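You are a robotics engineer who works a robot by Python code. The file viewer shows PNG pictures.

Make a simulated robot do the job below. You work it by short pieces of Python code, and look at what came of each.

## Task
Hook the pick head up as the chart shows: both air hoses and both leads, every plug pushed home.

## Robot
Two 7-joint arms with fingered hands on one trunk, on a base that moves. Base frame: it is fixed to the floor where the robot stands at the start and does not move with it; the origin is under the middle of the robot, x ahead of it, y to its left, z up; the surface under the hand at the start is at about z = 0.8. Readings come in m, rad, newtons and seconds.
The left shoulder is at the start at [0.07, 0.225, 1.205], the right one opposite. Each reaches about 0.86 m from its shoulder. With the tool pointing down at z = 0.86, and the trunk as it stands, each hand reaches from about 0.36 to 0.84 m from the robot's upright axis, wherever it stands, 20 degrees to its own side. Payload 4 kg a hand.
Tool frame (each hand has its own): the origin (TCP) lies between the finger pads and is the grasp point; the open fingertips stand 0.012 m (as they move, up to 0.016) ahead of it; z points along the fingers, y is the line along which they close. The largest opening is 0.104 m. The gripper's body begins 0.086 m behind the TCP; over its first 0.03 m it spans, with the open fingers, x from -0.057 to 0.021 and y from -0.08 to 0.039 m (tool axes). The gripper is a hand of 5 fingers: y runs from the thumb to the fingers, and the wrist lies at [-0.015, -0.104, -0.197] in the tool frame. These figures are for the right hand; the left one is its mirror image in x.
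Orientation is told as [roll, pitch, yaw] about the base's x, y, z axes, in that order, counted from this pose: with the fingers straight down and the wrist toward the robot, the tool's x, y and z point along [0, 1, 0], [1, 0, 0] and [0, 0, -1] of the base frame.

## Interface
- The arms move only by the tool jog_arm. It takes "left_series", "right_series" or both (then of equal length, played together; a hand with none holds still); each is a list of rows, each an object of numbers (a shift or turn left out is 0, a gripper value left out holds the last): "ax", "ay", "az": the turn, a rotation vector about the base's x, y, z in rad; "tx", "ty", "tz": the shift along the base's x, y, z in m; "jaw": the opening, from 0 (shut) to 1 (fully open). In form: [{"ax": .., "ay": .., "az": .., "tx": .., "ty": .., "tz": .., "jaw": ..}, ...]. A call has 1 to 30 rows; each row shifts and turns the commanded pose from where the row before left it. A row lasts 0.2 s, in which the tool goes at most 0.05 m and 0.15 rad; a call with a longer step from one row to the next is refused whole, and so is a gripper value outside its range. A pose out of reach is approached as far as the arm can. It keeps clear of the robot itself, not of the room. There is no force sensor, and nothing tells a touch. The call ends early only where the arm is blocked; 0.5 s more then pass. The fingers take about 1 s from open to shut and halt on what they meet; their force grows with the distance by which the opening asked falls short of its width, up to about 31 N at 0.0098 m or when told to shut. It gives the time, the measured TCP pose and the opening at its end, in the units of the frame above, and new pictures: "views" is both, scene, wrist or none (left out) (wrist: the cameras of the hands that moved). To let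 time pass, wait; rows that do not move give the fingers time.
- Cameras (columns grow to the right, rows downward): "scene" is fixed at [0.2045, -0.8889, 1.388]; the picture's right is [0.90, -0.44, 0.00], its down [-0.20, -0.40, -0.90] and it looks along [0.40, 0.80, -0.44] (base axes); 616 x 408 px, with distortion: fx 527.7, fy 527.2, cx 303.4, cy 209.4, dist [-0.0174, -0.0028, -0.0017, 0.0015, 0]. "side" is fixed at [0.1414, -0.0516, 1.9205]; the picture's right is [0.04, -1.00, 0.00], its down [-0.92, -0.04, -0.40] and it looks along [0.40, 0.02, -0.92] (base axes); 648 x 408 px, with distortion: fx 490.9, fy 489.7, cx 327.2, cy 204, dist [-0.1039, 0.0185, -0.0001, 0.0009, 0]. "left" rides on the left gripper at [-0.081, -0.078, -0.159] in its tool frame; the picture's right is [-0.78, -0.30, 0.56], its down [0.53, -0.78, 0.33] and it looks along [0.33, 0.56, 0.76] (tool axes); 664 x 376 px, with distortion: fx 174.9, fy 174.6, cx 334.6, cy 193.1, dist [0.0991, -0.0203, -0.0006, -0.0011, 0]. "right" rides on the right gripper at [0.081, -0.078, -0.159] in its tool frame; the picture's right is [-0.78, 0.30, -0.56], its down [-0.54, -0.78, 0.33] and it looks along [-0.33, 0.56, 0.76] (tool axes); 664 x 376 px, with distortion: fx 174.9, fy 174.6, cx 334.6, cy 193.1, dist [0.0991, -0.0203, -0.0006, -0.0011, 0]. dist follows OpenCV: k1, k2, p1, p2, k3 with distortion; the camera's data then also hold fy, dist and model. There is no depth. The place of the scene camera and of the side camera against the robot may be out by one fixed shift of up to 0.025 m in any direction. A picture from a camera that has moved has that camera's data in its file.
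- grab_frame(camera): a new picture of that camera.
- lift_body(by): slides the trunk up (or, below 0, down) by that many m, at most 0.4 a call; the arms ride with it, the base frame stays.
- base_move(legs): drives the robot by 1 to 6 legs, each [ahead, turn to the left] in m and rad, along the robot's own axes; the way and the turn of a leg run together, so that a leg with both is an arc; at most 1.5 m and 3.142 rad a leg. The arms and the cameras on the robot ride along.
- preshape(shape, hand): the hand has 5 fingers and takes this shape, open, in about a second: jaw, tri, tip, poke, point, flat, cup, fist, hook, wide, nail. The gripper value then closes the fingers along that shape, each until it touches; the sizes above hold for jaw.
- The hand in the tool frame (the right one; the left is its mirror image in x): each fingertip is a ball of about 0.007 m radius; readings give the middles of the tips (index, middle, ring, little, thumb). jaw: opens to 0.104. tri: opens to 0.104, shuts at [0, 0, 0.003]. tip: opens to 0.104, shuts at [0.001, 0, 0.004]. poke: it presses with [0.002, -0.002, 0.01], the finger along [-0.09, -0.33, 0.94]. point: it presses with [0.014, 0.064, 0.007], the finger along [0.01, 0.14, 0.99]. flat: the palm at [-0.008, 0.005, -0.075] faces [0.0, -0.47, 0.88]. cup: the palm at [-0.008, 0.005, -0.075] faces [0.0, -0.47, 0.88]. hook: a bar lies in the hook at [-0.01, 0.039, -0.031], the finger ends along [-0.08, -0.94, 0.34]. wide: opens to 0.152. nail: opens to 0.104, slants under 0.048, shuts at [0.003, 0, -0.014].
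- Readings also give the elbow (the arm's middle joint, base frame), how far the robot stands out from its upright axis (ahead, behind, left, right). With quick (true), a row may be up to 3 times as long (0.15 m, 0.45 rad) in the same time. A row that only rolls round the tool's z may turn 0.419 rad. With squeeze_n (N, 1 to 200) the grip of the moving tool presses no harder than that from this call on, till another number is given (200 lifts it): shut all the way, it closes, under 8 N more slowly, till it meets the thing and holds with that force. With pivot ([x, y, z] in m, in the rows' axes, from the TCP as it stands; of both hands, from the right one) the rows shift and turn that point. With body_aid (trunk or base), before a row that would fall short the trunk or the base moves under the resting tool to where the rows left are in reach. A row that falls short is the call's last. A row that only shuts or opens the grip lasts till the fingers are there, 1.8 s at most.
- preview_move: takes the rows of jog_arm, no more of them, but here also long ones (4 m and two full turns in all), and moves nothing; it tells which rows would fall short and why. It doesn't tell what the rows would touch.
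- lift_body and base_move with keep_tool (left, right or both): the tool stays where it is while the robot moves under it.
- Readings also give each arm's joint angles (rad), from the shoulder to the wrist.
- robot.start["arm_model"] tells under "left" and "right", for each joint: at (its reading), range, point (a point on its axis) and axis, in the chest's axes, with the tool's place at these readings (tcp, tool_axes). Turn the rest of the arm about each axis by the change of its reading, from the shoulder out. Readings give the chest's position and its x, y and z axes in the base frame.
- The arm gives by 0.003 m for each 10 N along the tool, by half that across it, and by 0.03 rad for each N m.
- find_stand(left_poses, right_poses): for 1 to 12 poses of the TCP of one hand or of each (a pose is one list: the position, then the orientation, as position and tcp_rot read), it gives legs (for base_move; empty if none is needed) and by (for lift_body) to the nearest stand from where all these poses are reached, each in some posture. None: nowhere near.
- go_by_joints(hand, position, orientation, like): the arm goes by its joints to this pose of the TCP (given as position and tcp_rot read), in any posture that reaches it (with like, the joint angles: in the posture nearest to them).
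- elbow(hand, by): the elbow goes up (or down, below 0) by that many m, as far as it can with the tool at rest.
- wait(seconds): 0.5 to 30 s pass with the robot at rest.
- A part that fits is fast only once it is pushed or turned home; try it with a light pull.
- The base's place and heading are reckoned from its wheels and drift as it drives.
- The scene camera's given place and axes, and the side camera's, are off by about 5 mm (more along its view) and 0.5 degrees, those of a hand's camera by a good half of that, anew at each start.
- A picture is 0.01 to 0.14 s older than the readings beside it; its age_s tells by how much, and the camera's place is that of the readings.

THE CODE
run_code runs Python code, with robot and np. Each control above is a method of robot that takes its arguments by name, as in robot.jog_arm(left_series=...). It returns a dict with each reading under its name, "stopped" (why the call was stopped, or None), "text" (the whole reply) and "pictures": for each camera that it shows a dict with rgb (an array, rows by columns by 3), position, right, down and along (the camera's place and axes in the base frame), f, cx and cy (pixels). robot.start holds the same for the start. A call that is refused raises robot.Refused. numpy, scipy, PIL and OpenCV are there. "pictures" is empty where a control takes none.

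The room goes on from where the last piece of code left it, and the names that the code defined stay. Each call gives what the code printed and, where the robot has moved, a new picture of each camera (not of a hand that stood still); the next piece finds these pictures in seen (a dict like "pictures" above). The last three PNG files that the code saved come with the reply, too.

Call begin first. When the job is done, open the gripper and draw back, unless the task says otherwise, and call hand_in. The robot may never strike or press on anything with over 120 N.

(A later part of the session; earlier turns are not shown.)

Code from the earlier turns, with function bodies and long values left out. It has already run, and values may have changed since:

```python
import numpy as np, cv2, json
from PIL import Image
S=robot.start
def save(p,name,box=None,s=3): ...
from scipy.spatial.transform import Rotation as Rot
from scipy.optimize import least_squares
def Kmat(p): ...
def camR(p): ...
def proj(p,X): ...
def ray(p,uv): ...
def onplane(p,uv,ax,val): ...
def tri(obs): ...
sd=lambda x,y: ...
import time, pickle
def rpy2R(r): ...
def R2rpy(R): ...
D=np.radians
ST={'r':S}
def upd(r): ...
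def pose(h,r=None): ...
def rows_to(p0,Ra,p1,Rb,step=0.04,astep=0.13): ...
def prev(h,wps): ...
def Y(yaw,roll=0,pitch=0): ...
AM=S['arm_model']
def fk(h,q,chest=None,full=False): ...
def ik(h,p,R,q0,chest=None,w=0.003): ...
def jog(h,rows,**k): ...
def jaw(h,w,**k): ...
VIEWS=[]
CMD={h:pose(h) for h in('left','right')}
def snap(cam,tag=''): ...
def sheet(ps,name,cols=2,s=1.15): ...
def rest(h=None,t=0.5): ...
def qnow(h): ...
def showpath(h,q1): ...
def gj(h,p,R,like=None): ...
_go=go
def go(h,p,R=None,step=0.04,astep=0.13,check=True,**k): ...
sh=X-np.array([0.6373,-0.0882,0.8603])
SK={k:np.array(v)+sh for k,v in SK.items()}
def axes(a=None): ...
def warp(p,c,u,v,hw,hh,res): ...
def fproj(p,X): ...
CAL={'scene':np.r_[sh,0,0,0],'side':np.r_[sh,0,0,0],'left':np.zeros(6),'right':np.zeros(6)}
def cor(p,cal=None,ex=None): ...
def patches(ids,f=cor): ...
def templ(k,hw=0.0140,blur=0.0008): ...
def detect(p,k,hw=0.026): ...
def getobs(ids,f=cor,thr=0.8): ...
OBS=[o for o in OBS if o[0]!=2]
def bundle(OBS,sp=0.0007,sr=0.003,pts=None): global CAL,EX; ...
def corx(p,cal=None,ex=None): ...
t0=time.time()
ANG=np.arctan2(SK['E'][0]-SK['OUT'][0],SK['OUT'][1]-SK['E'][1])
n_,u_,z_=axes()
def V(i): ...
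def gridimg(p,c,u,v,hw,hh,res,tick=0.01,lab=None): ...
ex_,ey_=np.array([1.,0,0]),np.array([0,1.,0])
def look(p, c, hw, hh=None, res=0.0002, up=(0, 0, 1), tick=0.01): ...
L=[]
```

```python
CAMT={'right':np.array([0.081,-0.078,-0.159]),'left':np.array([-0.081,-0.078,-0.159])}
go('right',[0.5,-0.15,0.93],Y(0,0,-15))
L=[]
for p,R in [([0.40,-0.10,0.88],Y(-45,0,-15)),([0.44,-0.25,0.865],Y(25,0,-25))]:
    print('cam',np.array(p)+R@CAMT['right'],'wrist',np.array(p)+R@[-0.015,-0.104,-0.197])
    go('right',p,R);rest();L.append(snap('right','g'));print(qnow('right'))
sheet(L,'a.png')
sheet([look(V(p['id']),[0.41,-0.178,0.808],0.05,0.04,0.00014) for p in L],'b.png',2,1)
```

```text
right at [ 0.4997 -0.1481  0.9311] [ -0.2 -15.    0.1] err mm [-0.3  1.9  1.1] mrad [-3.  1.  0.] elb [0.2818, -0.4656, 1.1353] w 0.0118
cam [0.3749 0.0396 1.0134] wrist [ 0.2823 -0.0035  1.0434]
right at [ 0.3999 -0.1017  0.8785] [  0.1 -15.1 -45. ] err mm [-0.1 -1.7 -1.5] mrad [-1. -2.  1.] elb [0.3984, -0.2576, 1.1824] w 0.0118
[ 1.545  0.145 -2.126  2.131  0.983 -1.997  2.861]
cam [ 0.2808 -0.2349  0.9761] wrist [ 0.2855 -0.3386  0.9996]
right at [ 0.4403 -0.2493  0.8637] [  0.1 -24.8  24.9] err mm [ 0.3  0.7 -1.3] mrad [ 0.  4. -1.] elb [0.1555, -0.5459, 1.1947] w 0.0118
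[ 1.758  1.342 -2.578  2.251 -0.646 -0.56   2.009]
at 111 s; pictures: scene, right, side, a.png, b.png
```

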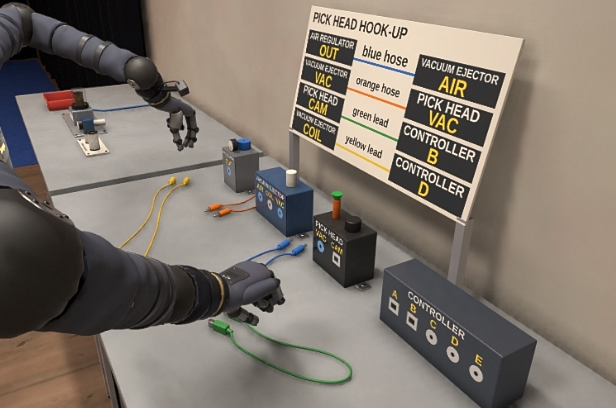

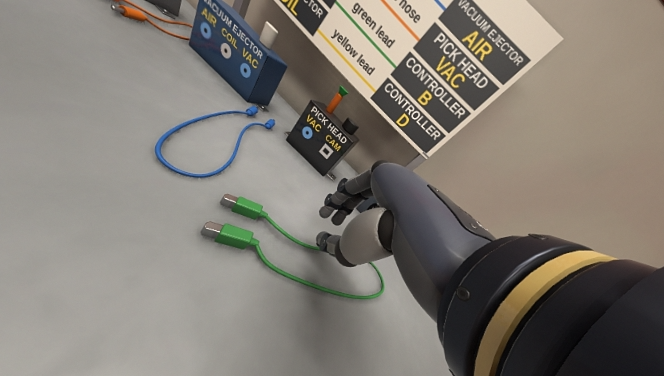

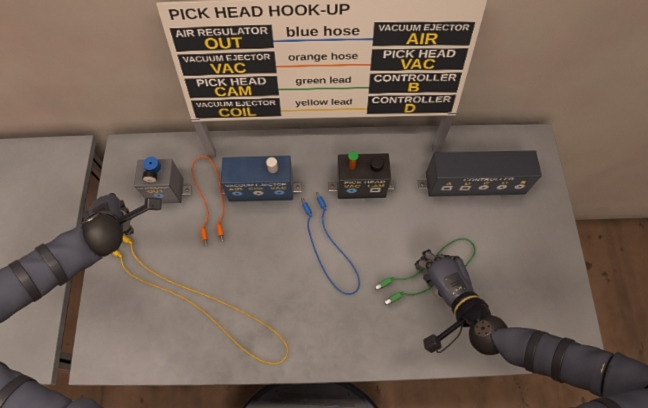

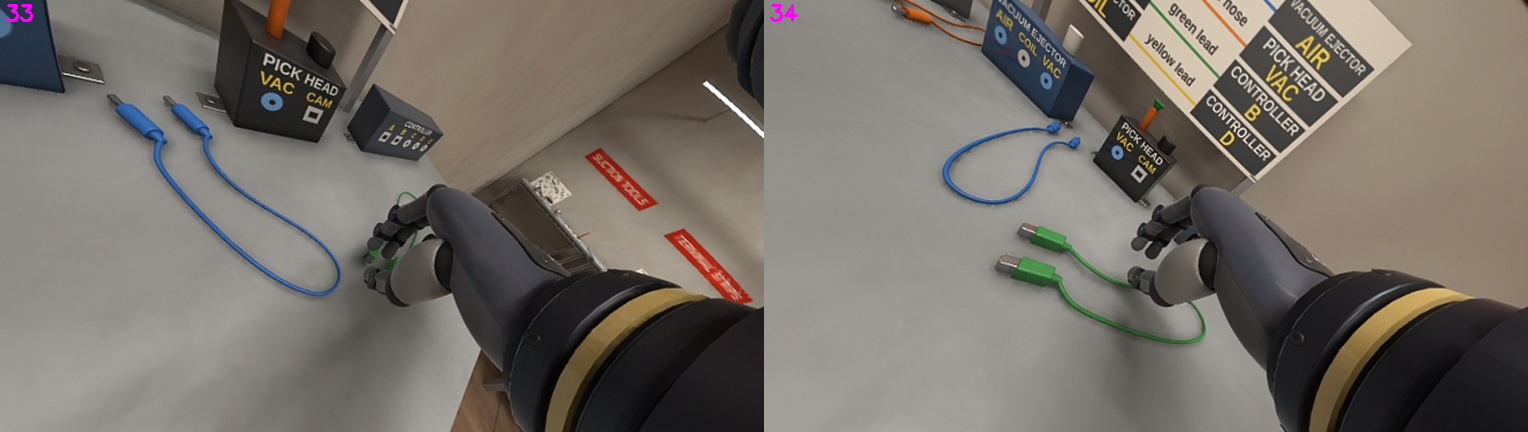

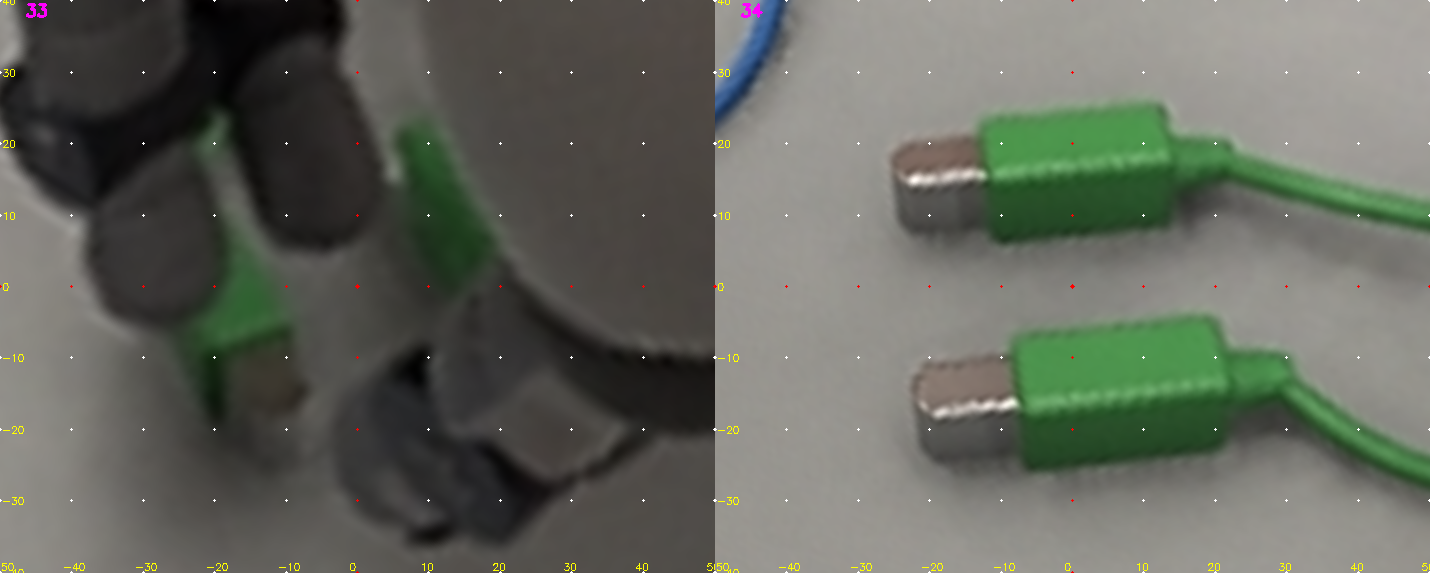

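```python
go('right',[0.48,-0.33,1.0],Y(10,0,-10))
gj('right',[0.52,-0.3,1.05],Y(0))
sheet([gridimg(V(i),[0.53,0.25,0.8088],-ey_,ex_,0.05,0.04,0.0002) for i in (30,29,25,21,16,24)],'a.png',3,1)
sheet([gridimg(V(i),[0.49,0.47,0.8088],-ey_,ex_,0.05,0.04,0.0002) for i in (22,23,21,29,25,24)],'b.png',3,1)
# board corners
print('BR',tri([(V(4),np.array([765,313])/2.2),(V(5),np.array([668,216])/2.2),(V(0),sd(1155,376)),(V(12),np.array([399,1008-864])/1.15)]))
print('BL',tri([(V(21),np.array([402,123])/1.15),(V(25),np.array([370,980-864])/1.15),(V(28),np.array([1155-764,52])/1.15),(V(16),np.array([380,505-432])/1.15)]))
print('TR',tri([(V(0),np.array([523,39])),(V(3),np.array([472,29]))]))
print('cup',tri([(V(11),np.array([1008-764,482-432])/1.15),(V(17),np.array([1087-764,485-432])/1.15),(V(27),np.array([448,103])/1.15)]))
print('muffler',tri([(V(15),np.array([1065-764,124])/1.15),(V(28),np.array([1343-764,95])/1.15)]))
print('knob',tri([(V(29),np.array([544,545-432])/1.15),(V(30),np.array([1201-764,553-432])/1.15),(V(1),sd(211,189))]))
```

```text
right at [ 0.4833 -0.3309  1.0013] [  0.1 -10.1  10. ] err mm [ 3.3 -0.9  1.3] mrad [ 1. -2.  1.] elb [0.1013, -0.553, 1.2094] w 0.0118
right [ 0.5198 -0.3014  1.0497] [ 0.81   0.967 -0.44   2.073  0.942 -1.669  0.66 ] [0.2233, -0.4889, 1.081]
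BR (array([ 0.7818, -0.3166,  0.9741]), array([-0.2496,  0.494 ,  0.0153,  0.3015, -0.0296, -0.724 ,  0.0149,  0.0441]))
BL (array([0.7439, 0.2811, 0.9742]), array([ 0.7393, -0.016 ,  3.6904, -0.9786,  2.6569, -2.0302, -6.5168, -4.766 ]))
TR (array([ 0.8484, -0.3096,  1.2635]), array([ 0.0559, -1.5854, -0.9167,  0.7926]))
cup (array([ 0.6731, -0.084 ,  0.9554]), array([ 0.2281, -0.1447, -0.2717,  0.2838, -0.105 , -0.1349]))
muffler (array([0.6615, 0.0967, 0.9388]), array([ 1.347 ,  0.7199, -0.9994, -0.2609]))
knob (array([0.6529, 0.376 , 0.928 ]), array([ 0.1128,  0.3486, -0.6919, -0.4012,  0.6595,  0.2861]))
at 117 s; pictures: scene, right, side, a.png, b.png
```

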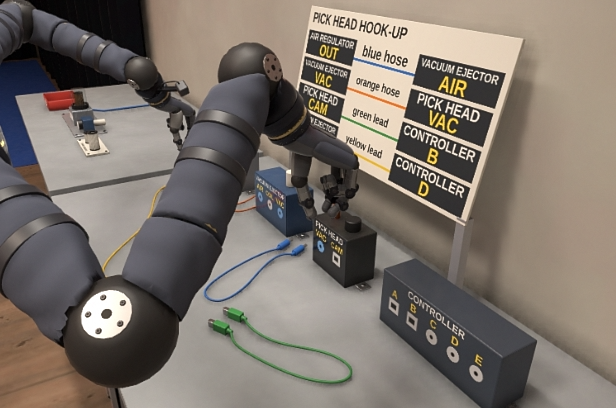

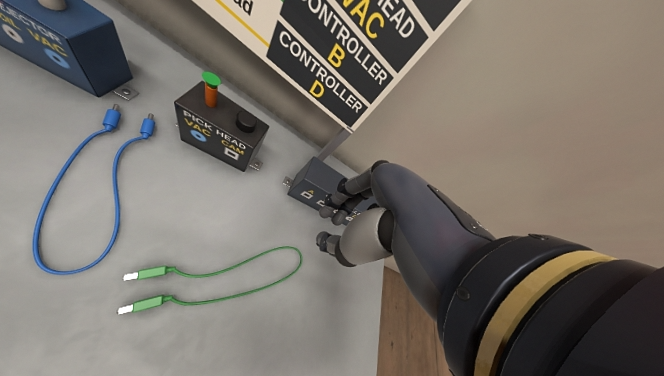

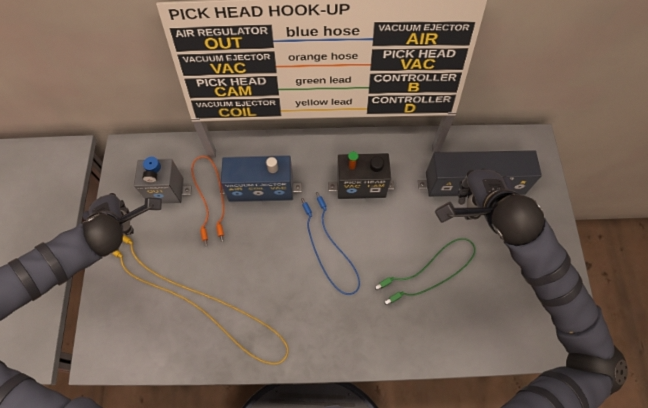

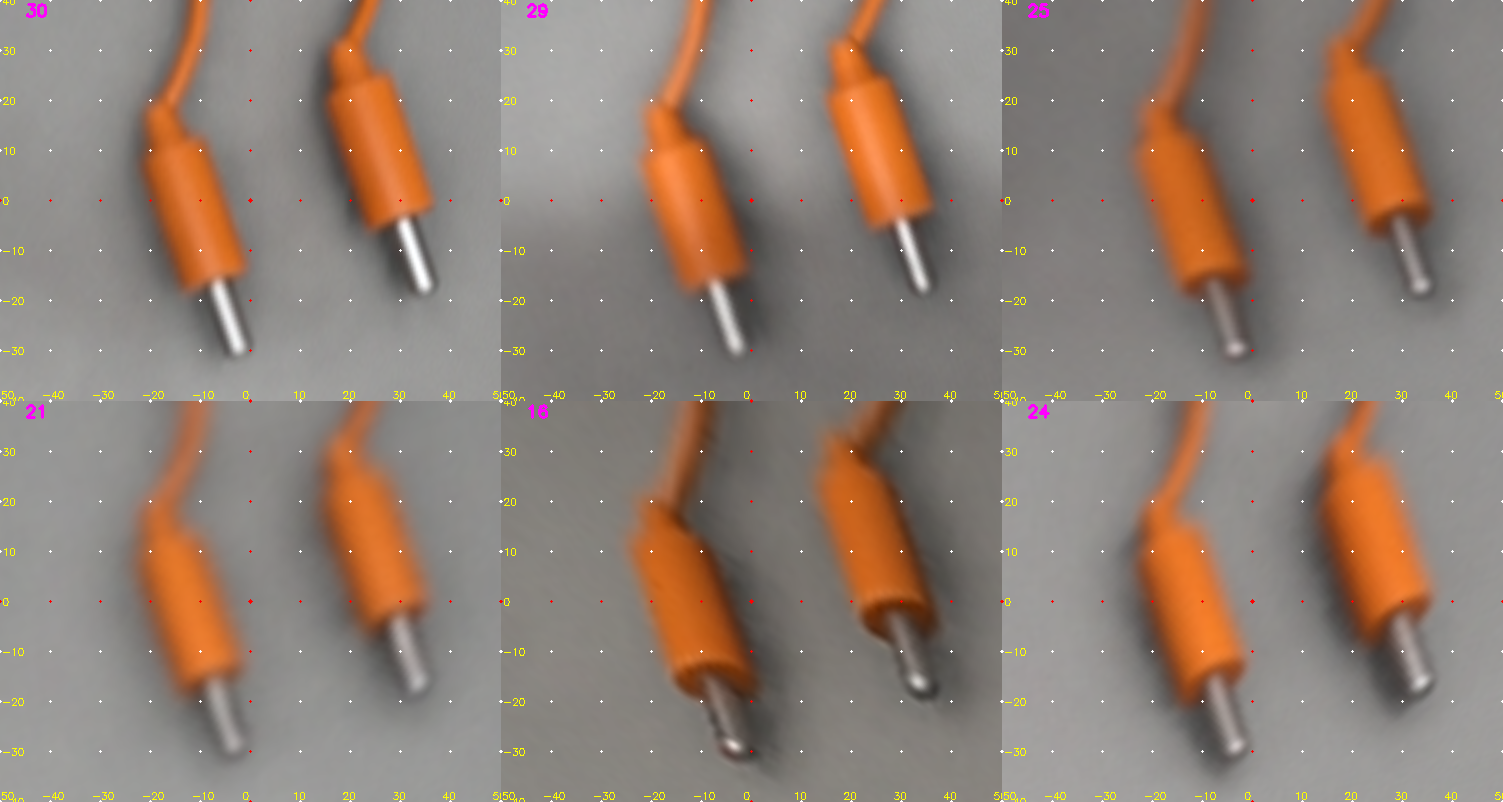

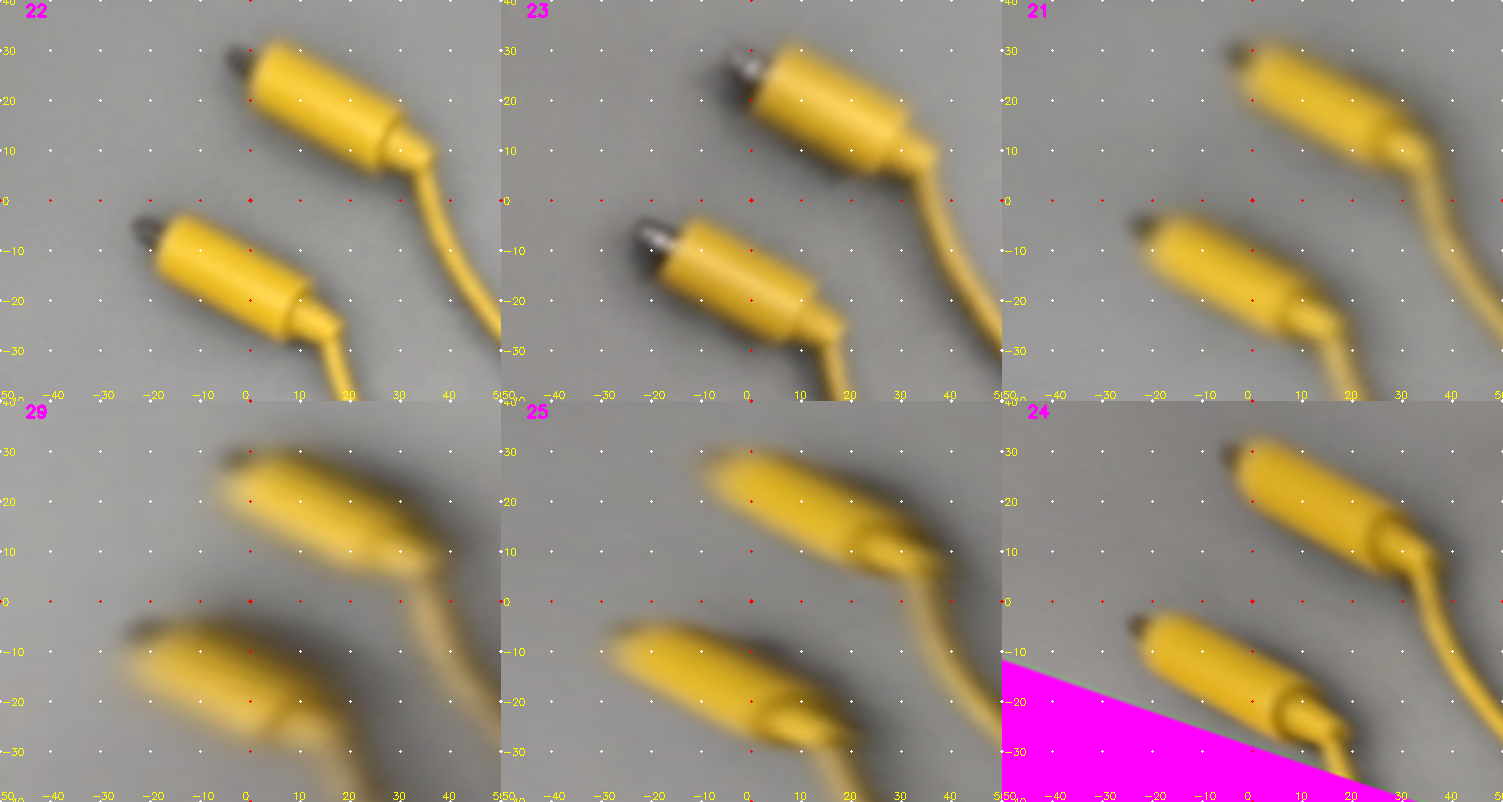

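```python
def GR(h,phi,roll=0,tilt=0):
    """tool pose for a plug pointing along heading phi (deg); roll about plug axis (+ = wrist leans to the right seen from behind); tilt: nose up"""
    d=np.array([np.cos(D(phi)),np.sin(D(phi)),0]);R=Y(phi-90 if h=='right' else phi+90)
    s=np.cross(d,[0,0,1.])
    return Rot.from_rotvec(s*D(tilt)).as_matrix()@Rot.from_rotvec(d*D(roll)).as_matrix()@R
def bestik(h,p,R,cz,n=8):
    rg=np.array(AM[h]['range']);mid=rg.mean(1);half=(rg[:,1]-rg[:,0])/2;best=None
    rng=np.random.default_rng(0)
    seeds=[np.array([1.5,0.5,-1.8,1.6,0.9,-1.8,2.6]),np.array([1.2,0.7,-0.8,1.6,0.9,-1.8,2.0]),np.array([2.0,0.6,-2.3,1.5,1.2,-1.5,2.6]),np.array([1.0,0.7,-0.5,1.6,0.9,-1.5,0.]),np.array([1.5,1.0,-1.5,1.6,0.9,-1,-0.5])]
    for q0 in seeds:
        def f(q):
            a,B=fk(h,q,[0,0,cz]);return np.r_[a-p,0.3*Rot.from_matrix(B@R.T).as_rotvec(),0.002*((q-mid)/half)**5]
        r=least_squares(f,q0,bounds=(rg[:,0],rg[:,1]),max_nfev=60)
        if np.linalg.norm(r.fun[:6])<1e-3:
            m=np.min(half-abs(r.x-mid))
            if best is None or m>best[0]: best=(m,r.x,fk(h,r.x,[0,0,cz],True)[2][3])
    return best
PHI=np.degrees(ANG)
T=[('left','blue1',[0.604,0.02,0.812],28),('left','OUT',SK['OUT']-0.02*n_,PHI),('left','AIR',SK['AIR']-0.02*n_,PHI),('left','EVAC',SK['EVAC']-0.02*n_,PHI),('left','y1',[0.505,0.452,0.812],63),('left','or',[0.54,0.224,0.812],197),
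('right','blue1',[0.604,0.02,0.812],28),('right','PVAC',SK['PVAC']-0.02*n_,PHI),('right','B',SK['B']-0.02*n_,PHI),('right','D',SK['D']-0.02*n_,PHI),('right','green',[0.428,-0.17,0.812],124)]
for cz in(1.2,1.08):
    for h,nm,p,phi in T:
        b=bestik(h,np.array(p),GR(h,phi),cz);print(cz,h,nm,None if b is None else (round(b[0],2),b[1].round(2),b[2].round(2)))
```

```text
1.2 left blue1 None
1.2 left OUT (np.float64(0.38), array([ 1.47,  0.69, -1.89,  1.31,  1.11, -1.62,  2.35]), array([0.33, 0.42, 1.17]))
1.2 left AIR (np.float64(0.33), array([ 1.52,  0.23, -2.02,  1.12,  1.37, -1.68,  2.57]), array([0.39, 0.28, 1.17]))
1.2 left EVAC (np.float64(0.28), array([ 1.47, -0.06, -2.  ,  0.82,  1.42, -1.73,  2.55]), array([0.4 , 0.19, 1.16]))
1.2 left y1 (np.float64(0.21), array([ 1.13, -0.19,  1.4 ,  1.01, -1.78, -1.62,  1.89]), array([0.37, 0.18, 1.06]))
1.2 left or (np.float64(0.98), array([ 0.83,  0.85, -1.04,  1.46,  1.63, -1.02, -0.94]), array([0.25, 0.46, 1.05]))
1.2 right blue1 (np.float64(0.2), array([ 1.26, -0.2 , -1.73,  0.79,  0.87, -1.65,  2.17]), array([ 0.37, -0.14,  1.1 ]))
1.2 right PVAC (np.float64(0.31), array([ 1.46, -0.03, -1.96,  0.86,  1.31, -1.69,  2.44]), array([ 0.4 , -0.2 ,  1.16]))
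1.2 right B (np.float64(0.45), array([ 1.41,  0.58, -1.8 ,  1.1 ,  1.03, -1.56,  2.14]), array([ 0.35, -0.39,  1.15]))
1.2 right D (np.float64(0.53), array([ 1.34,  0.68, -1.67,  0.97,  0.93, -1.47,  1.93]), array([ 0.33, -0.42,  1.14]))
1.2 right green (np.float64(0.36), array([ 0.44,  0.98, -0.94,  2.15,  0.63, -0.97,  0.48]), array([ 0.16, -0.49,  1.03]))
1.08 left blue1 None
1.08 left OUT (np.float64(0.3), array([ 1.81,  0.71, -2.07,  1.42,  1.33, -1.71,  2.31]), array([0.33, 0.43, 1.13]))
1.08 left AIR (np.float64(0.29), array([ 1.84,  0.24, -2.15,  1.25,  1.63, -1.72,  2.53]), array([0.39, 0.29, 1.15]))
1.08 left EVAC (np.float64(0.23), array([ 1.78, -0.04, -2.14,  0.98,  1.72, -1.77,  2.53]), array([0.39, 0.19, 1.14]))
1.08 left y1 (np.float64(0.13), array([ 1.44, -0.27,  1.58,  1.19, -2.11, -1.6 ,  1.76]), array([0.39, 0.16, 1.04]))
1.08 left or (np.float64(0.89), array([ 1.24,  0.99, -1.32,  1.62,  1.83, -1.06, -0.79]), array([0.26, 0.49, 1.02]))
1.08 right blue1 (np.float64(0.25), array([ 1.61, -0.15, -1.91,  1.01,  1.28, -1.7 ,  2.24]), array([ 0.39, -0.16,  1.09]))
1.08 right PVAC (np.float64(0.27), array([ 1.77, -0.01, -2.1 ,  1.01,  1.62, -1.74,  2.42]), array([ 0.39, -0.2 ,  1.14]))
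1.08 right B (np.float64(0.36), array([ 1.74,  0.61, -1.98,  1.22,  1.25, -1.65,  2.11]), array([ 0.35, -0.4 ,  1.12]))
1.08 right D (np.float64(0.41), array([ 1.67,  0.74, -1.87,  1.11,  1.12, -1.59,  1.9 ]), array([ 0.33, -0.43,  1.1 ]))
1.08 right green (np.float64(0.18), array([ 0.68,  1.04, -0.83,  2.33,  0.91, -1.22,  0.52]), array([ 0.19, -0.5 ,  0.95]))
at 117 s; pictures: none, as the robot has not moved
```

```python
go('left',[0.50,0.2,0.95],GR('left',PHI));print(qnow('left'))
go('left',[0.50,0.12,0.90],GR('left',PHI));print(qnow('left'))
jaw('left',0.026)
go('right',[0.56,-0.22,0.98],Y(35,0,-40));rest();a=snap('right','hand');print(qnow('right'))
pl,Rl=pose('left')
Image.fromarray(gridimg(V(a['id']),pl+0.07*z_,n_,z_,0.14,0.12,0.0003)).save('a.png')
print(V(a['id'])['position'])
```

```text
left at [0.5004 0.2004 0.9488] [ 0.1 -0.1 94. ] err mm [ 0.4  0.4 -1.2] mrad [2. 2. 2.] elb [0.3675, 0.3549, 1.2548] w 0.0132
[ 1.782  0.463 -2.021  1.726  1.527 -1.817  2.847]
left at [0.5023 0.1198 0.8981] [ 0.1 -0.1 94. ] err mm [ 2.3 -0.2 -1.9] mrad [2. 2. 1.] elb [0.3942, 0.2821, 1.218] w 0.0132
[ 1.658  0.227 -2.011  1.552  1.541 -1.789  2.936]
right at [ 0.5632 -0.2192  0.9791] [ -0.1 -40.   35.2] err mm [ 3.2  0.8 -0.9] mrad [-1. -0.  2.] elb [0.1358, -0.508, 1.0422] w 0.0118
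[ 0.283  1.052 -0.44   1.998  1.145 -0.333 -0.075]
[ 0.3846 -0.2491  1.0514]
at 123 s; pictures: scene, right, left, side, a.png
```

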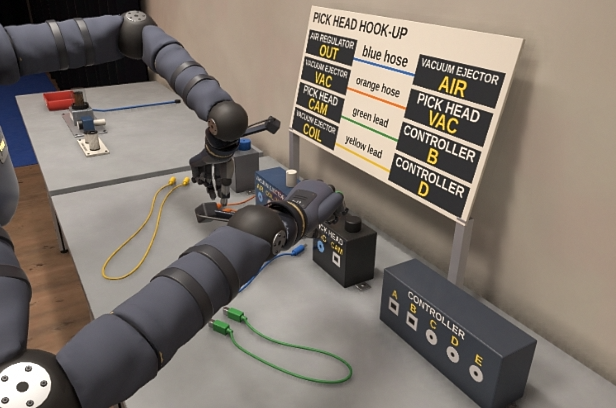

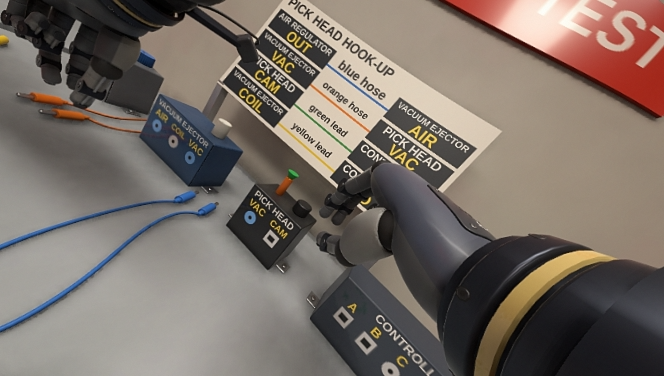

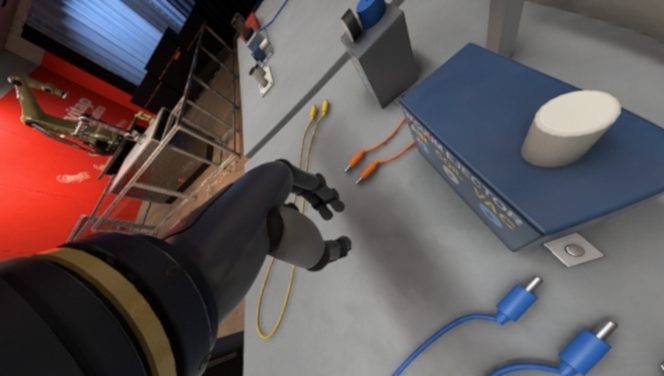

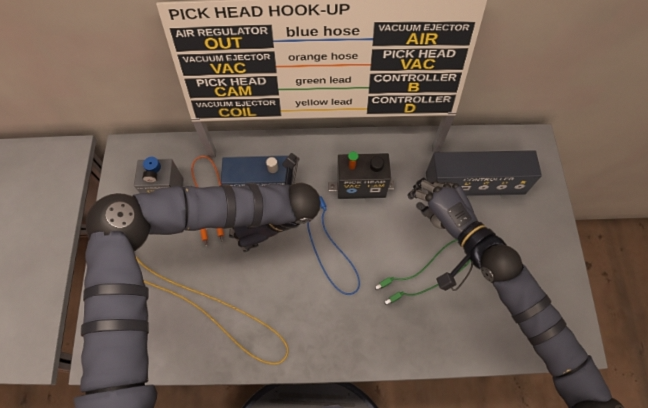

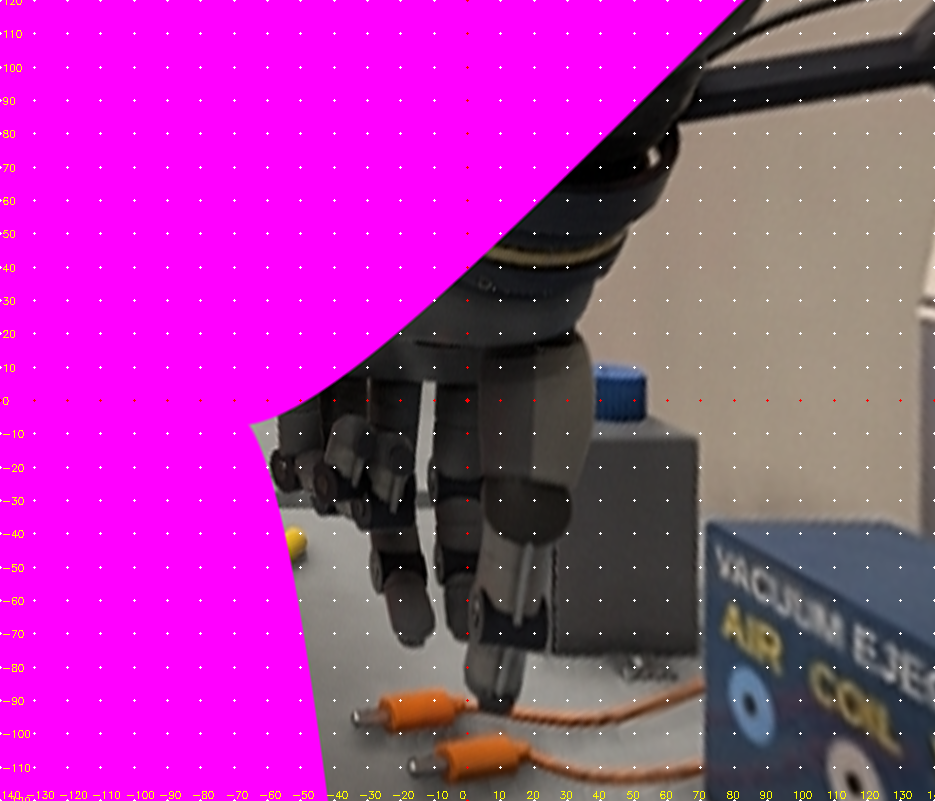

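```python
a=snap('scene','hand');b=snap('side','hand')
pl,Rl=pose('left');cc=pl+Rl@CAMT['left']
sheet([look(V(a['id']),cc,0.06,0.06,0.00025),look(V(b['id']),cc,0.06,0.06,0.00025,up=(1,0,0)),look(V(a['id']-1),cc,0.06,0.06,0.00025)],'a.png',3,1)
Image.fromarray(gridimg(V(a['id']),pl+0.08*z_,n_,z_,0.14,0.12,0.0003)).save('b.png')
```

```text
at 123 s; pictures: a.png, b.png
```

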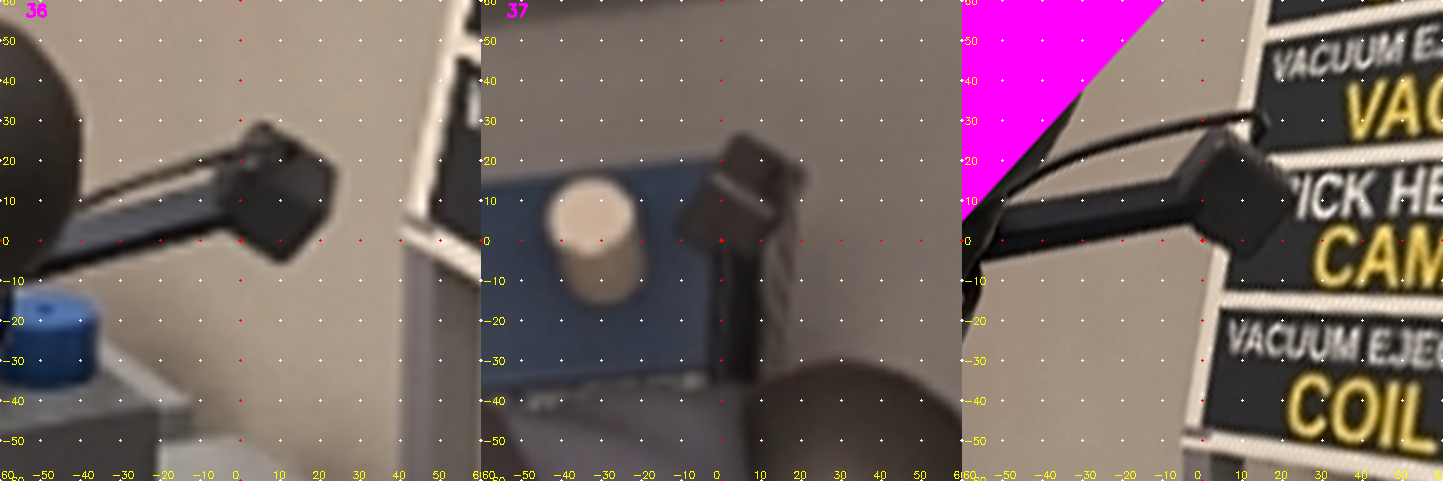

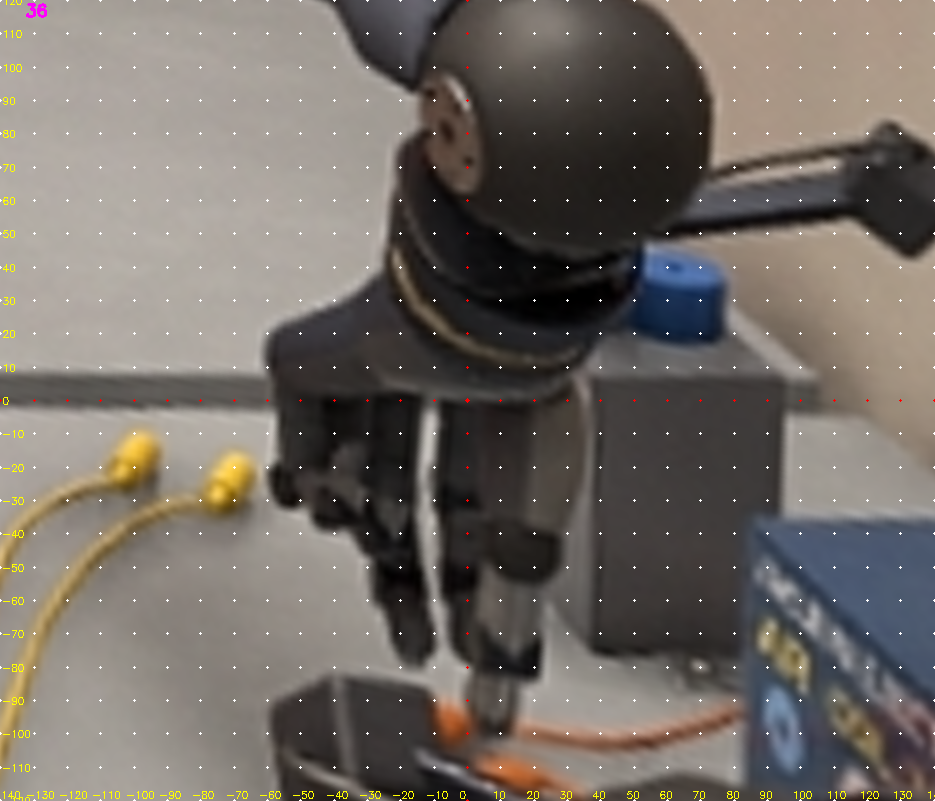

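```python
ZT=0.8028
O0=SK['COIL'].copy();O0[2]=0
def toF(X): X=np.atleast_2d(X)-O0; return np.c_[X@n_,X@u_,X[:,2]]
uf=lambda k:toF(SK[k])[0,1]
BOX={'reg':([0,uf('OUT')-0.042,ZT],[0.075,uf('OUT')+0.042,0.908]),'knob':([-0.003,uf('OUT')-0.02,0.9],[0.07,uf('OUT')+0.02,0.94]),
 'ej':([0,-0.079,ZT],[0.07,0.079,0.907]),'muf':([0.02,0.025,0.9],[0.05,0.055,0.94]),
 'ph':([0,uf('PVAC')-0.031,ZT],[0.07,uf('CAM')+0.032,0.907]),'cup':([0.02,uf('PVAC')-0.014,0.9],[0.05,uf('PVAC')+0.014,0.957]),'phk':([0.018,uf('CAM')-0.016,0.9],[0.052,uf('CAM')+0.016,0.925]),
 'ctl':([0,uf('A')-0.031,ZT],[0.07,uf('E')+0.031,0.907]),'board':([0.125,-0.16,0.965],[0.3,0.47,1.3]),'postL':([0.125,-0.17,ZT],[0.16,-0.12,1.0]),'postR':([0.125,0.42,ZT],[0.16,0.48,1.0]),'table':([-0.42,-2,0.7],[0.3,0.72,ZT])}
def spheres(h,w=0.013):
    a=w/2+0.007
    s=[('idx',.008,a,.004,.007),('mid',-.009,a,.004,.007),('th',0,-a,.003,.007),('idx2',.009,a+.006,-.016,.008),('mid2',-.009,a+.006,-.016,.008),('idx3',.008,a+.017,-.04,.009),('mid3',-.012,a+.017,-.04,.009),
       ('th2',.001,-a-.008,-.02,.01),('th3',.004,-a-.02,-.05,.012),('thenar',.008,-.038,-.075,.016),('kn',.005,.028,-.078,.012),('ring',-.03,.015,-.04,.011),('lit',-.047,.015,-.048,.011),('lit2',-.046,.025,-.08,.012),
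       ('palm',-.015,-.02,-.11,.038),('w1',-.015,-.06,-.145,.04),('wrist',-.015,-.104,-.197,.046),('cam',.087,-.086,-.17,.02),('stalk',.05,-.085,-.17,.01)]
    A=np.array([x[1:] for x in s]);
    if h=='left':A[:,0]*=-1
    return [x[0] for x in s],A
def clear(h,p,R,w=0.013,n=3):
    nm,A=spheres(h,w);C=toF(np.array(p)+A[:,:3]@R.T);out=[]
    for b,(lo,hi) in BOX.items():
        d=np.linalg.norm(np.maximum(0,np.maximum(np.array(lo)-C,C-np.array(hi))),axis=1)-A[:,3];i=np.argmin(d);out.append((round(float(d[i])*1000,1),b,nm[i]))
    return sorted(out)[:n]
hd=lambda phi:np.array([np.cos(D(phi)),np.sin(D(phi)),0])
F=np.array([0.6195,0.0265,0.8093]);phi=27
tg=F-0.017*hd(phi);tg[2]=0.8145
print(clear('right',tg,GR('right',phi),0.026,5))
F2=np.array([0.6375,-0.0085,0.8145]);print(clear('right',F2-0.017*hd(phi),GR('right',phi),0.026,5))
print(clear('left',SK['OUT']-0.017*n_+0.004*z_,GR('left',PHI),0.013,5))
go('left',[0.50,0.38,0.97],Y(30))
go('right',[0.52,-0.2,0.98],Y(-20,0,-10))
go('right',[0.56,-0.02,0.93],GR('right',phi));jaw('right',0.026)
print(qnow('right'))
print(prev('right',[(tg+[0,0,0.04],GR('right',phi)),(tg,GR('right',phi))]))
```

```text
[(0.7, 'table', 'idx'), (18.2, 'ej', 'thenar'), (30.2, 'muf', 'cam'), (34.8, 'ph', 'mid3'), (64.1, 'cup', 'kn')]
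[(-1.3, 'ph', 'mid3'), (0.7, 'table', 'idx'), (22.8, 'ej', 'thenar'), (24.5, 'muf', 'cam'), (25.2, 'cup', 'kn')]
[(0.0, 'reg', 'idx3'), (0.1, 'knob', 'kn'), (35.0, 'board', 'cam'), (40.4, 'postL', 'cam'), (41.2, 'table', 'idx')]
left at [0.5013 0.3797 0.9719] [-0.1  0.1 30. ] err mm [ 1.3 -0.3  1.9] mrad [-3.  1. -1.] elb [0.172, 0.538, 1.23] w 0.0246
right at [ 0.5213 -0.1992  0.9804] [ -0.1 -10.1 -20.2] err mm [1.3 0.8 0.4] mrad [-1. -1. -4.] elb [0.2414, -0.3386, 0.9457] w 0.0118
right at [ 0.5594 -0.0199  0.9295] [ -0.2   0.1 -63.2] err mm [-0.6  0.1 -0.5] mrad [ 0.  4. -3.] elb [0.3995, -0.2094, 1.2296] w 0.0118
[ 1.677  0.012 -1.951  1.354  1.339 -1.716  2.429]
every row is in reach
right fingertips at the last pose, as now bent (base frame): [[0.622, 0.004, 0.811], [0.606, -0.004, 0.811], [0.58, 0.013, 0.87], [0.569, 0.008, 0.877], [0.596, 0.037, 0.812]]
at 133 s; pictures: scene, right, left, side
```

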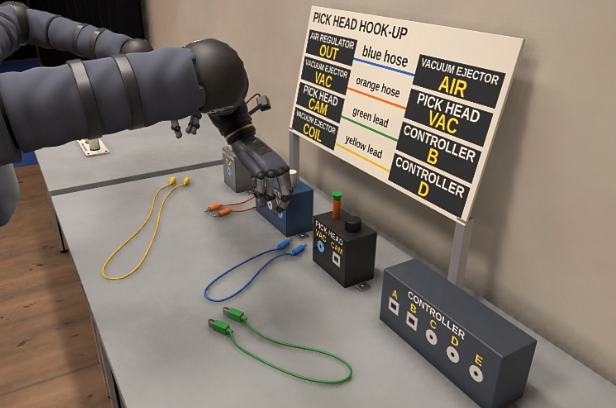

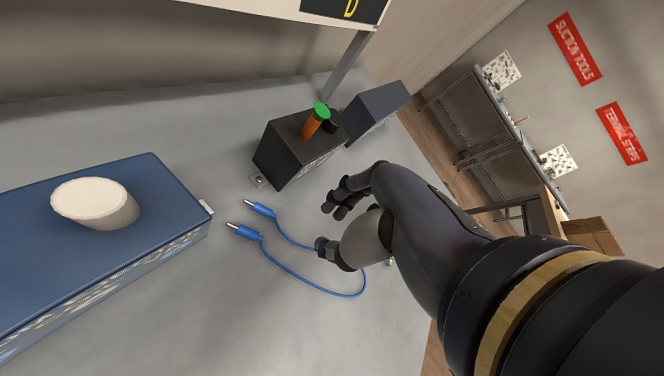

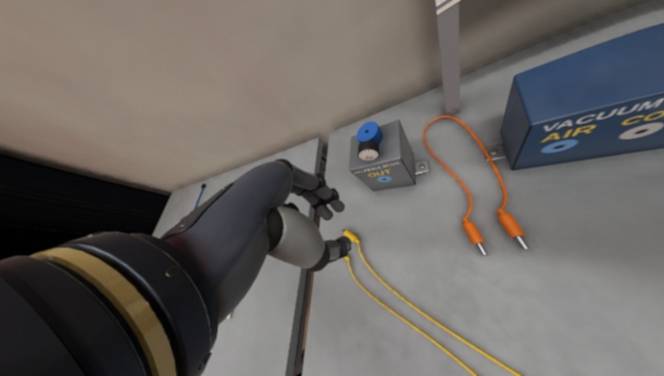

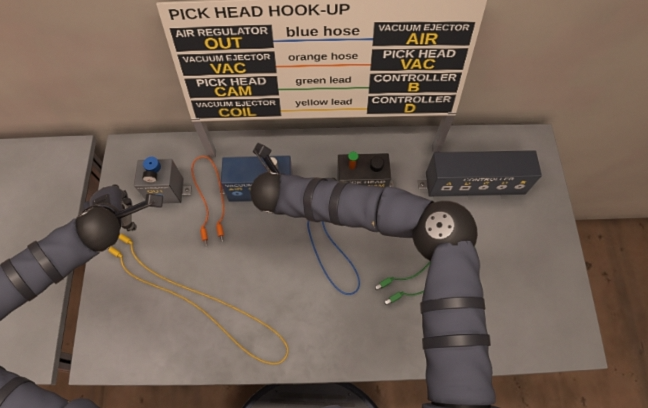

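```python
def nudge(h,dp=(0,0,0),rv=(0,0,0),step=0.04,**k):
    p,R=CMD[h];return _go(h,p+np.array(dp),Rot.from_rotvec(rv).as_matrix()@R,step,quiet=True,**k)
def fine(h,p,R,step=0.04,tol=0.0007,it=3,check=True):
    p=np.array(p,float);go(h,p,R,step,quiet=True,check=check)
    for i in range(it):
        p1,R1=pose(h);e=p-p1;er=Rot.from_matrix(R@R1.T).as_rotvec()
        if np.linalg.norm(e)<tol and np.linalg.norm(er)<0.006:break
        nudge(h,e*0.85,er*0.85);CMD[h]=(p,R)
    p1,R1=pose(h);print(h,'fine',p1,'err',((p1-p)*1000).round(1),(Rot.from_matrix(R1@R.T).as_rotvec()*1000).round(),'it',i,'elb',ST['r'][h+'_elbow'])
def plugpts(F,d,Lp=0.016,kind='round',up=(0,0,1)):
    d=np.array(d)/np.linalg.norm(d);s=np.cross(up,d);s/=np.linalg.norm(s);v=np.cross(d,s)
    if kind=='round':
        t=np.linspace(0,2*np.pi,25)[:-1];C=np.outer(np.cos(t),s)+np.outer(np.sin(t),v)
        return [np.r_[F+0.0065*C,F-0.028*d+0.0065*C],np.r_[F+0.00275*C,F+(Lp-0.0015)*d+0.00275*C,F+Lp*d+0.0014*C]]
    B=lambda a,b:np.array([i*a*s+j*b*v for i in(-1,1) for j in(-1,1)])
    return [np.r_[F+B(0.0078,0.0058),F-0.028*d+B(0.0078,0.0058)],np.r_[F+B(0.006,0.004),F+(Lp-0.0015)*d+B(0.006,0.004),F+Lp*d+B(0.0048,0.0028)]]
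def lookov(p,c,parts=(),hw=0.03,hh=None,res=0.00012,up=(0,0,1),tick=0.005,marks=(),gain=1.0):
    hh=hh or hw;c=np.array(c,float);d=c-p['position'];d/=np.linalg.norm(d)
    u=np.cross(d,up);u/=np.linalg.norm(u);v=np.cross(u,d)
    q=dict(p)
    if gain!=1:q['rgb']=(255*(p['rgb']/255.)**(1/gain)).astype(np.uint8)
    W=gridimg(q,c,u,v,hw,hh,res,tick);H,Wd=W.shape[:2]
    def px(X):
        r=np.atleast_2d(X)-p['position'];Xp=p['position']+r*(((c-p['position'])@d)/(r@d))[:,None]-c
        return np.c_[Wd//2+Xp@u/res,H//2-Xp@v/res]
    for Pt in parts:
        hull=cv2.convexHull((px(Pt)*16).astype(np.int32));cv2.polylines(W,[hull],True,(0,255,255),1,cv2.LINE_AA,4)
    for m in marks:
        x,y=px(m)[0];cv2.drawMarker(W,(int(round(x)),int(round(y))),(0,255,0),cv2.MARKER_CROSS,10,1)
    return W
R=GR('right',phi)
fine('right',tg+[0,0,0.025],R);rest();a=snap('right','pick');b=snap('scene','pick')
print(ST['r']['right_fingertips'])
sheet([lookov(V(x['id']),F,plugpts(F,hd(phi)),0.04,0.04,0.00012) for x in(a,b)],'a.png',2,1)
```

```text
right fine [0.6045 0.0186 0.839 ] err [ 0.1 -0.2 -0.5] [ 3.  7. -1.] it 2 elb [0.3795, -0.1477, 1.1172]
[[0.0088, 0.02, 0.0045], [-0.0086, 0.0198, 0.0045], [-0.0247, -0.0071, -0.0553], [-0.038, -0.0079, -0.0613], [-0.0002, -0.0217, 0.0035]]
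at 136 s; pictures: scene, right, side, a.png
```

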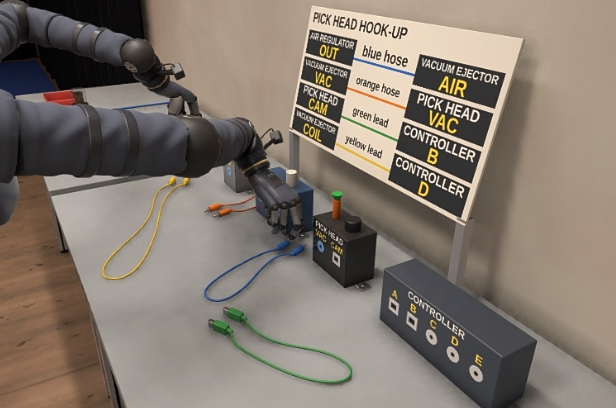

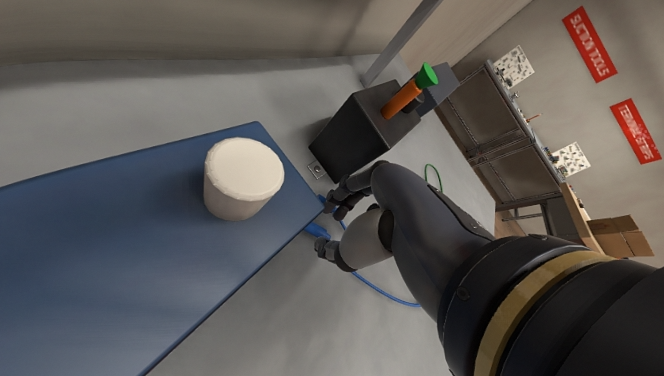

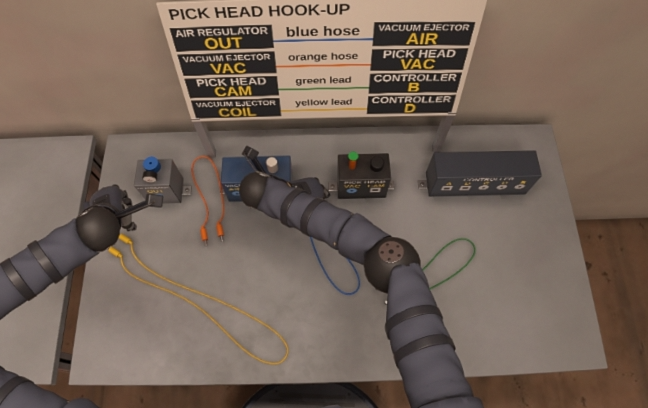

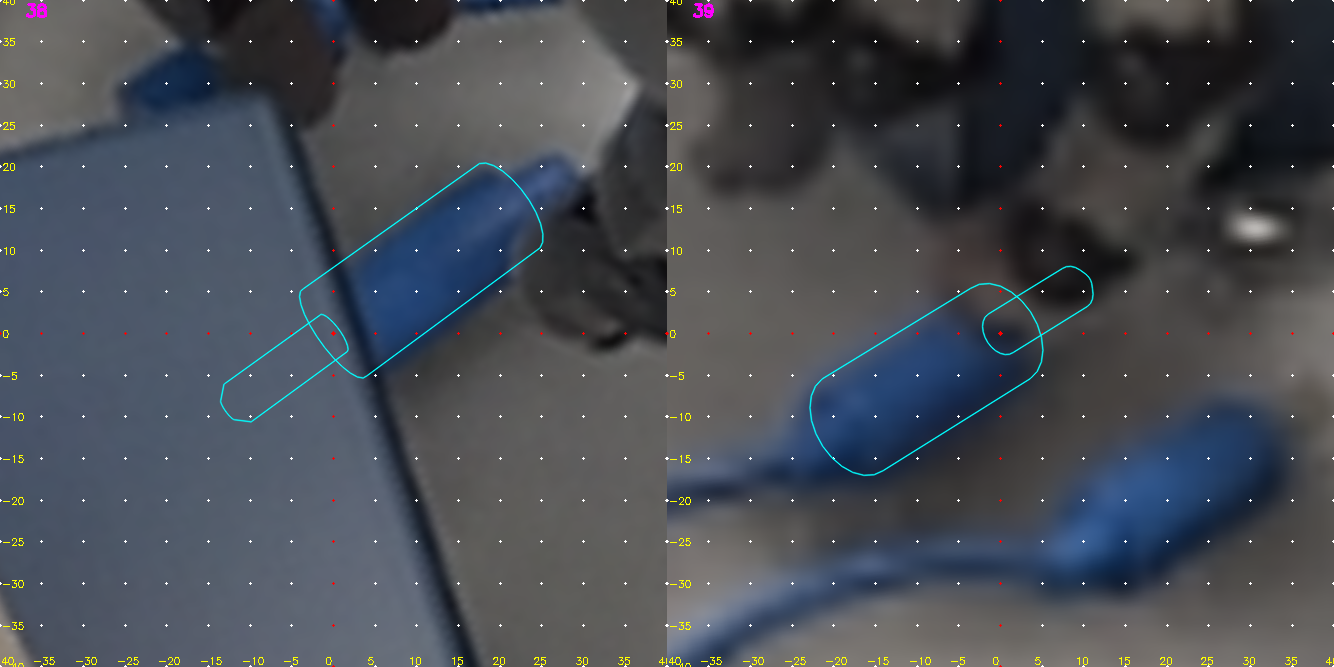

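```python
fine('right',tg+[0,0,0.008],R,step=0.01)
fine('right',[tg[0],tg[1],0.8147],R,step=0.004)
r=jaw('right',0,squeeze_n=6);print(r['right_grip_width'],r['right_fingertips'],pose('right')[0])
r=jaw('right',0,squeeze_n=25);print(r['right_grip_width'],r['right_fingertips'],pose('right')[0])
nudge('right',[0,0,0.02],step=0.008)
nudge('right',[-0.05,0,0.02],step=0.02);rest();r=ST['r'];print(r['right_grip_width'],r['right_fingertips'],pose('right')[0])
a=snap('right','held');b=snap('scene','held')
p,Rr=pose('right');Fh=p+Rr@[0.017,0,0.0054]
sheet([lookov(V(x['id']),Fh,plugpts(Fh,Rr[:,0]),0.04,0.04,0.00012,gain=1.3) for x in(a,b)],'a.png',2,1)
```

```text
right fine [0.6046 0.0182 0.8225] err [ 0.2 -0.6  0. ] [-1. -2. -2.] it 1 elb [0.3761, -0.1457, 1.1013]
right fine [0.6045 0.0186 0.8143] err [ 0.1 -0.2 -0.4] [-1. -2. -2.] it 1 elb [0.3705, -0.1414, 1.0974]
0.0072 [[0.0088, 0.0101, 0.005], [-0.009, 0.0111, 0.0039], [-0.0254, -0.0071, -0.0568], [-0.0364, -0.0075, -0.063], [-0.0004, -0.0114, 0.0029]] [0.6046 0.0185 0.8143]
0.005 [[0.0088, 0.0101, 0.005], [-0.009, 0.0111, 0.0039], [-0.0243, -0.0058, -0.0603], [-0.036, -0.0067, -0.0665], [-0.0002, -0.0122, 0.0034]] [0.6038 0.0186 0.8155]
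0.0 [[0.0104, 0.0021, 0.0037], [-0.008, -0.0015, 0.0013], [-0.0257, -0.0068, -0.0587], [-0.0363, -0.0066, -0.0651], [0.0013, 0.0011, 0.0006]] [0.5535 0.0179 0.8567]
at 143 s; pictures: scene, right, side, a.png
```

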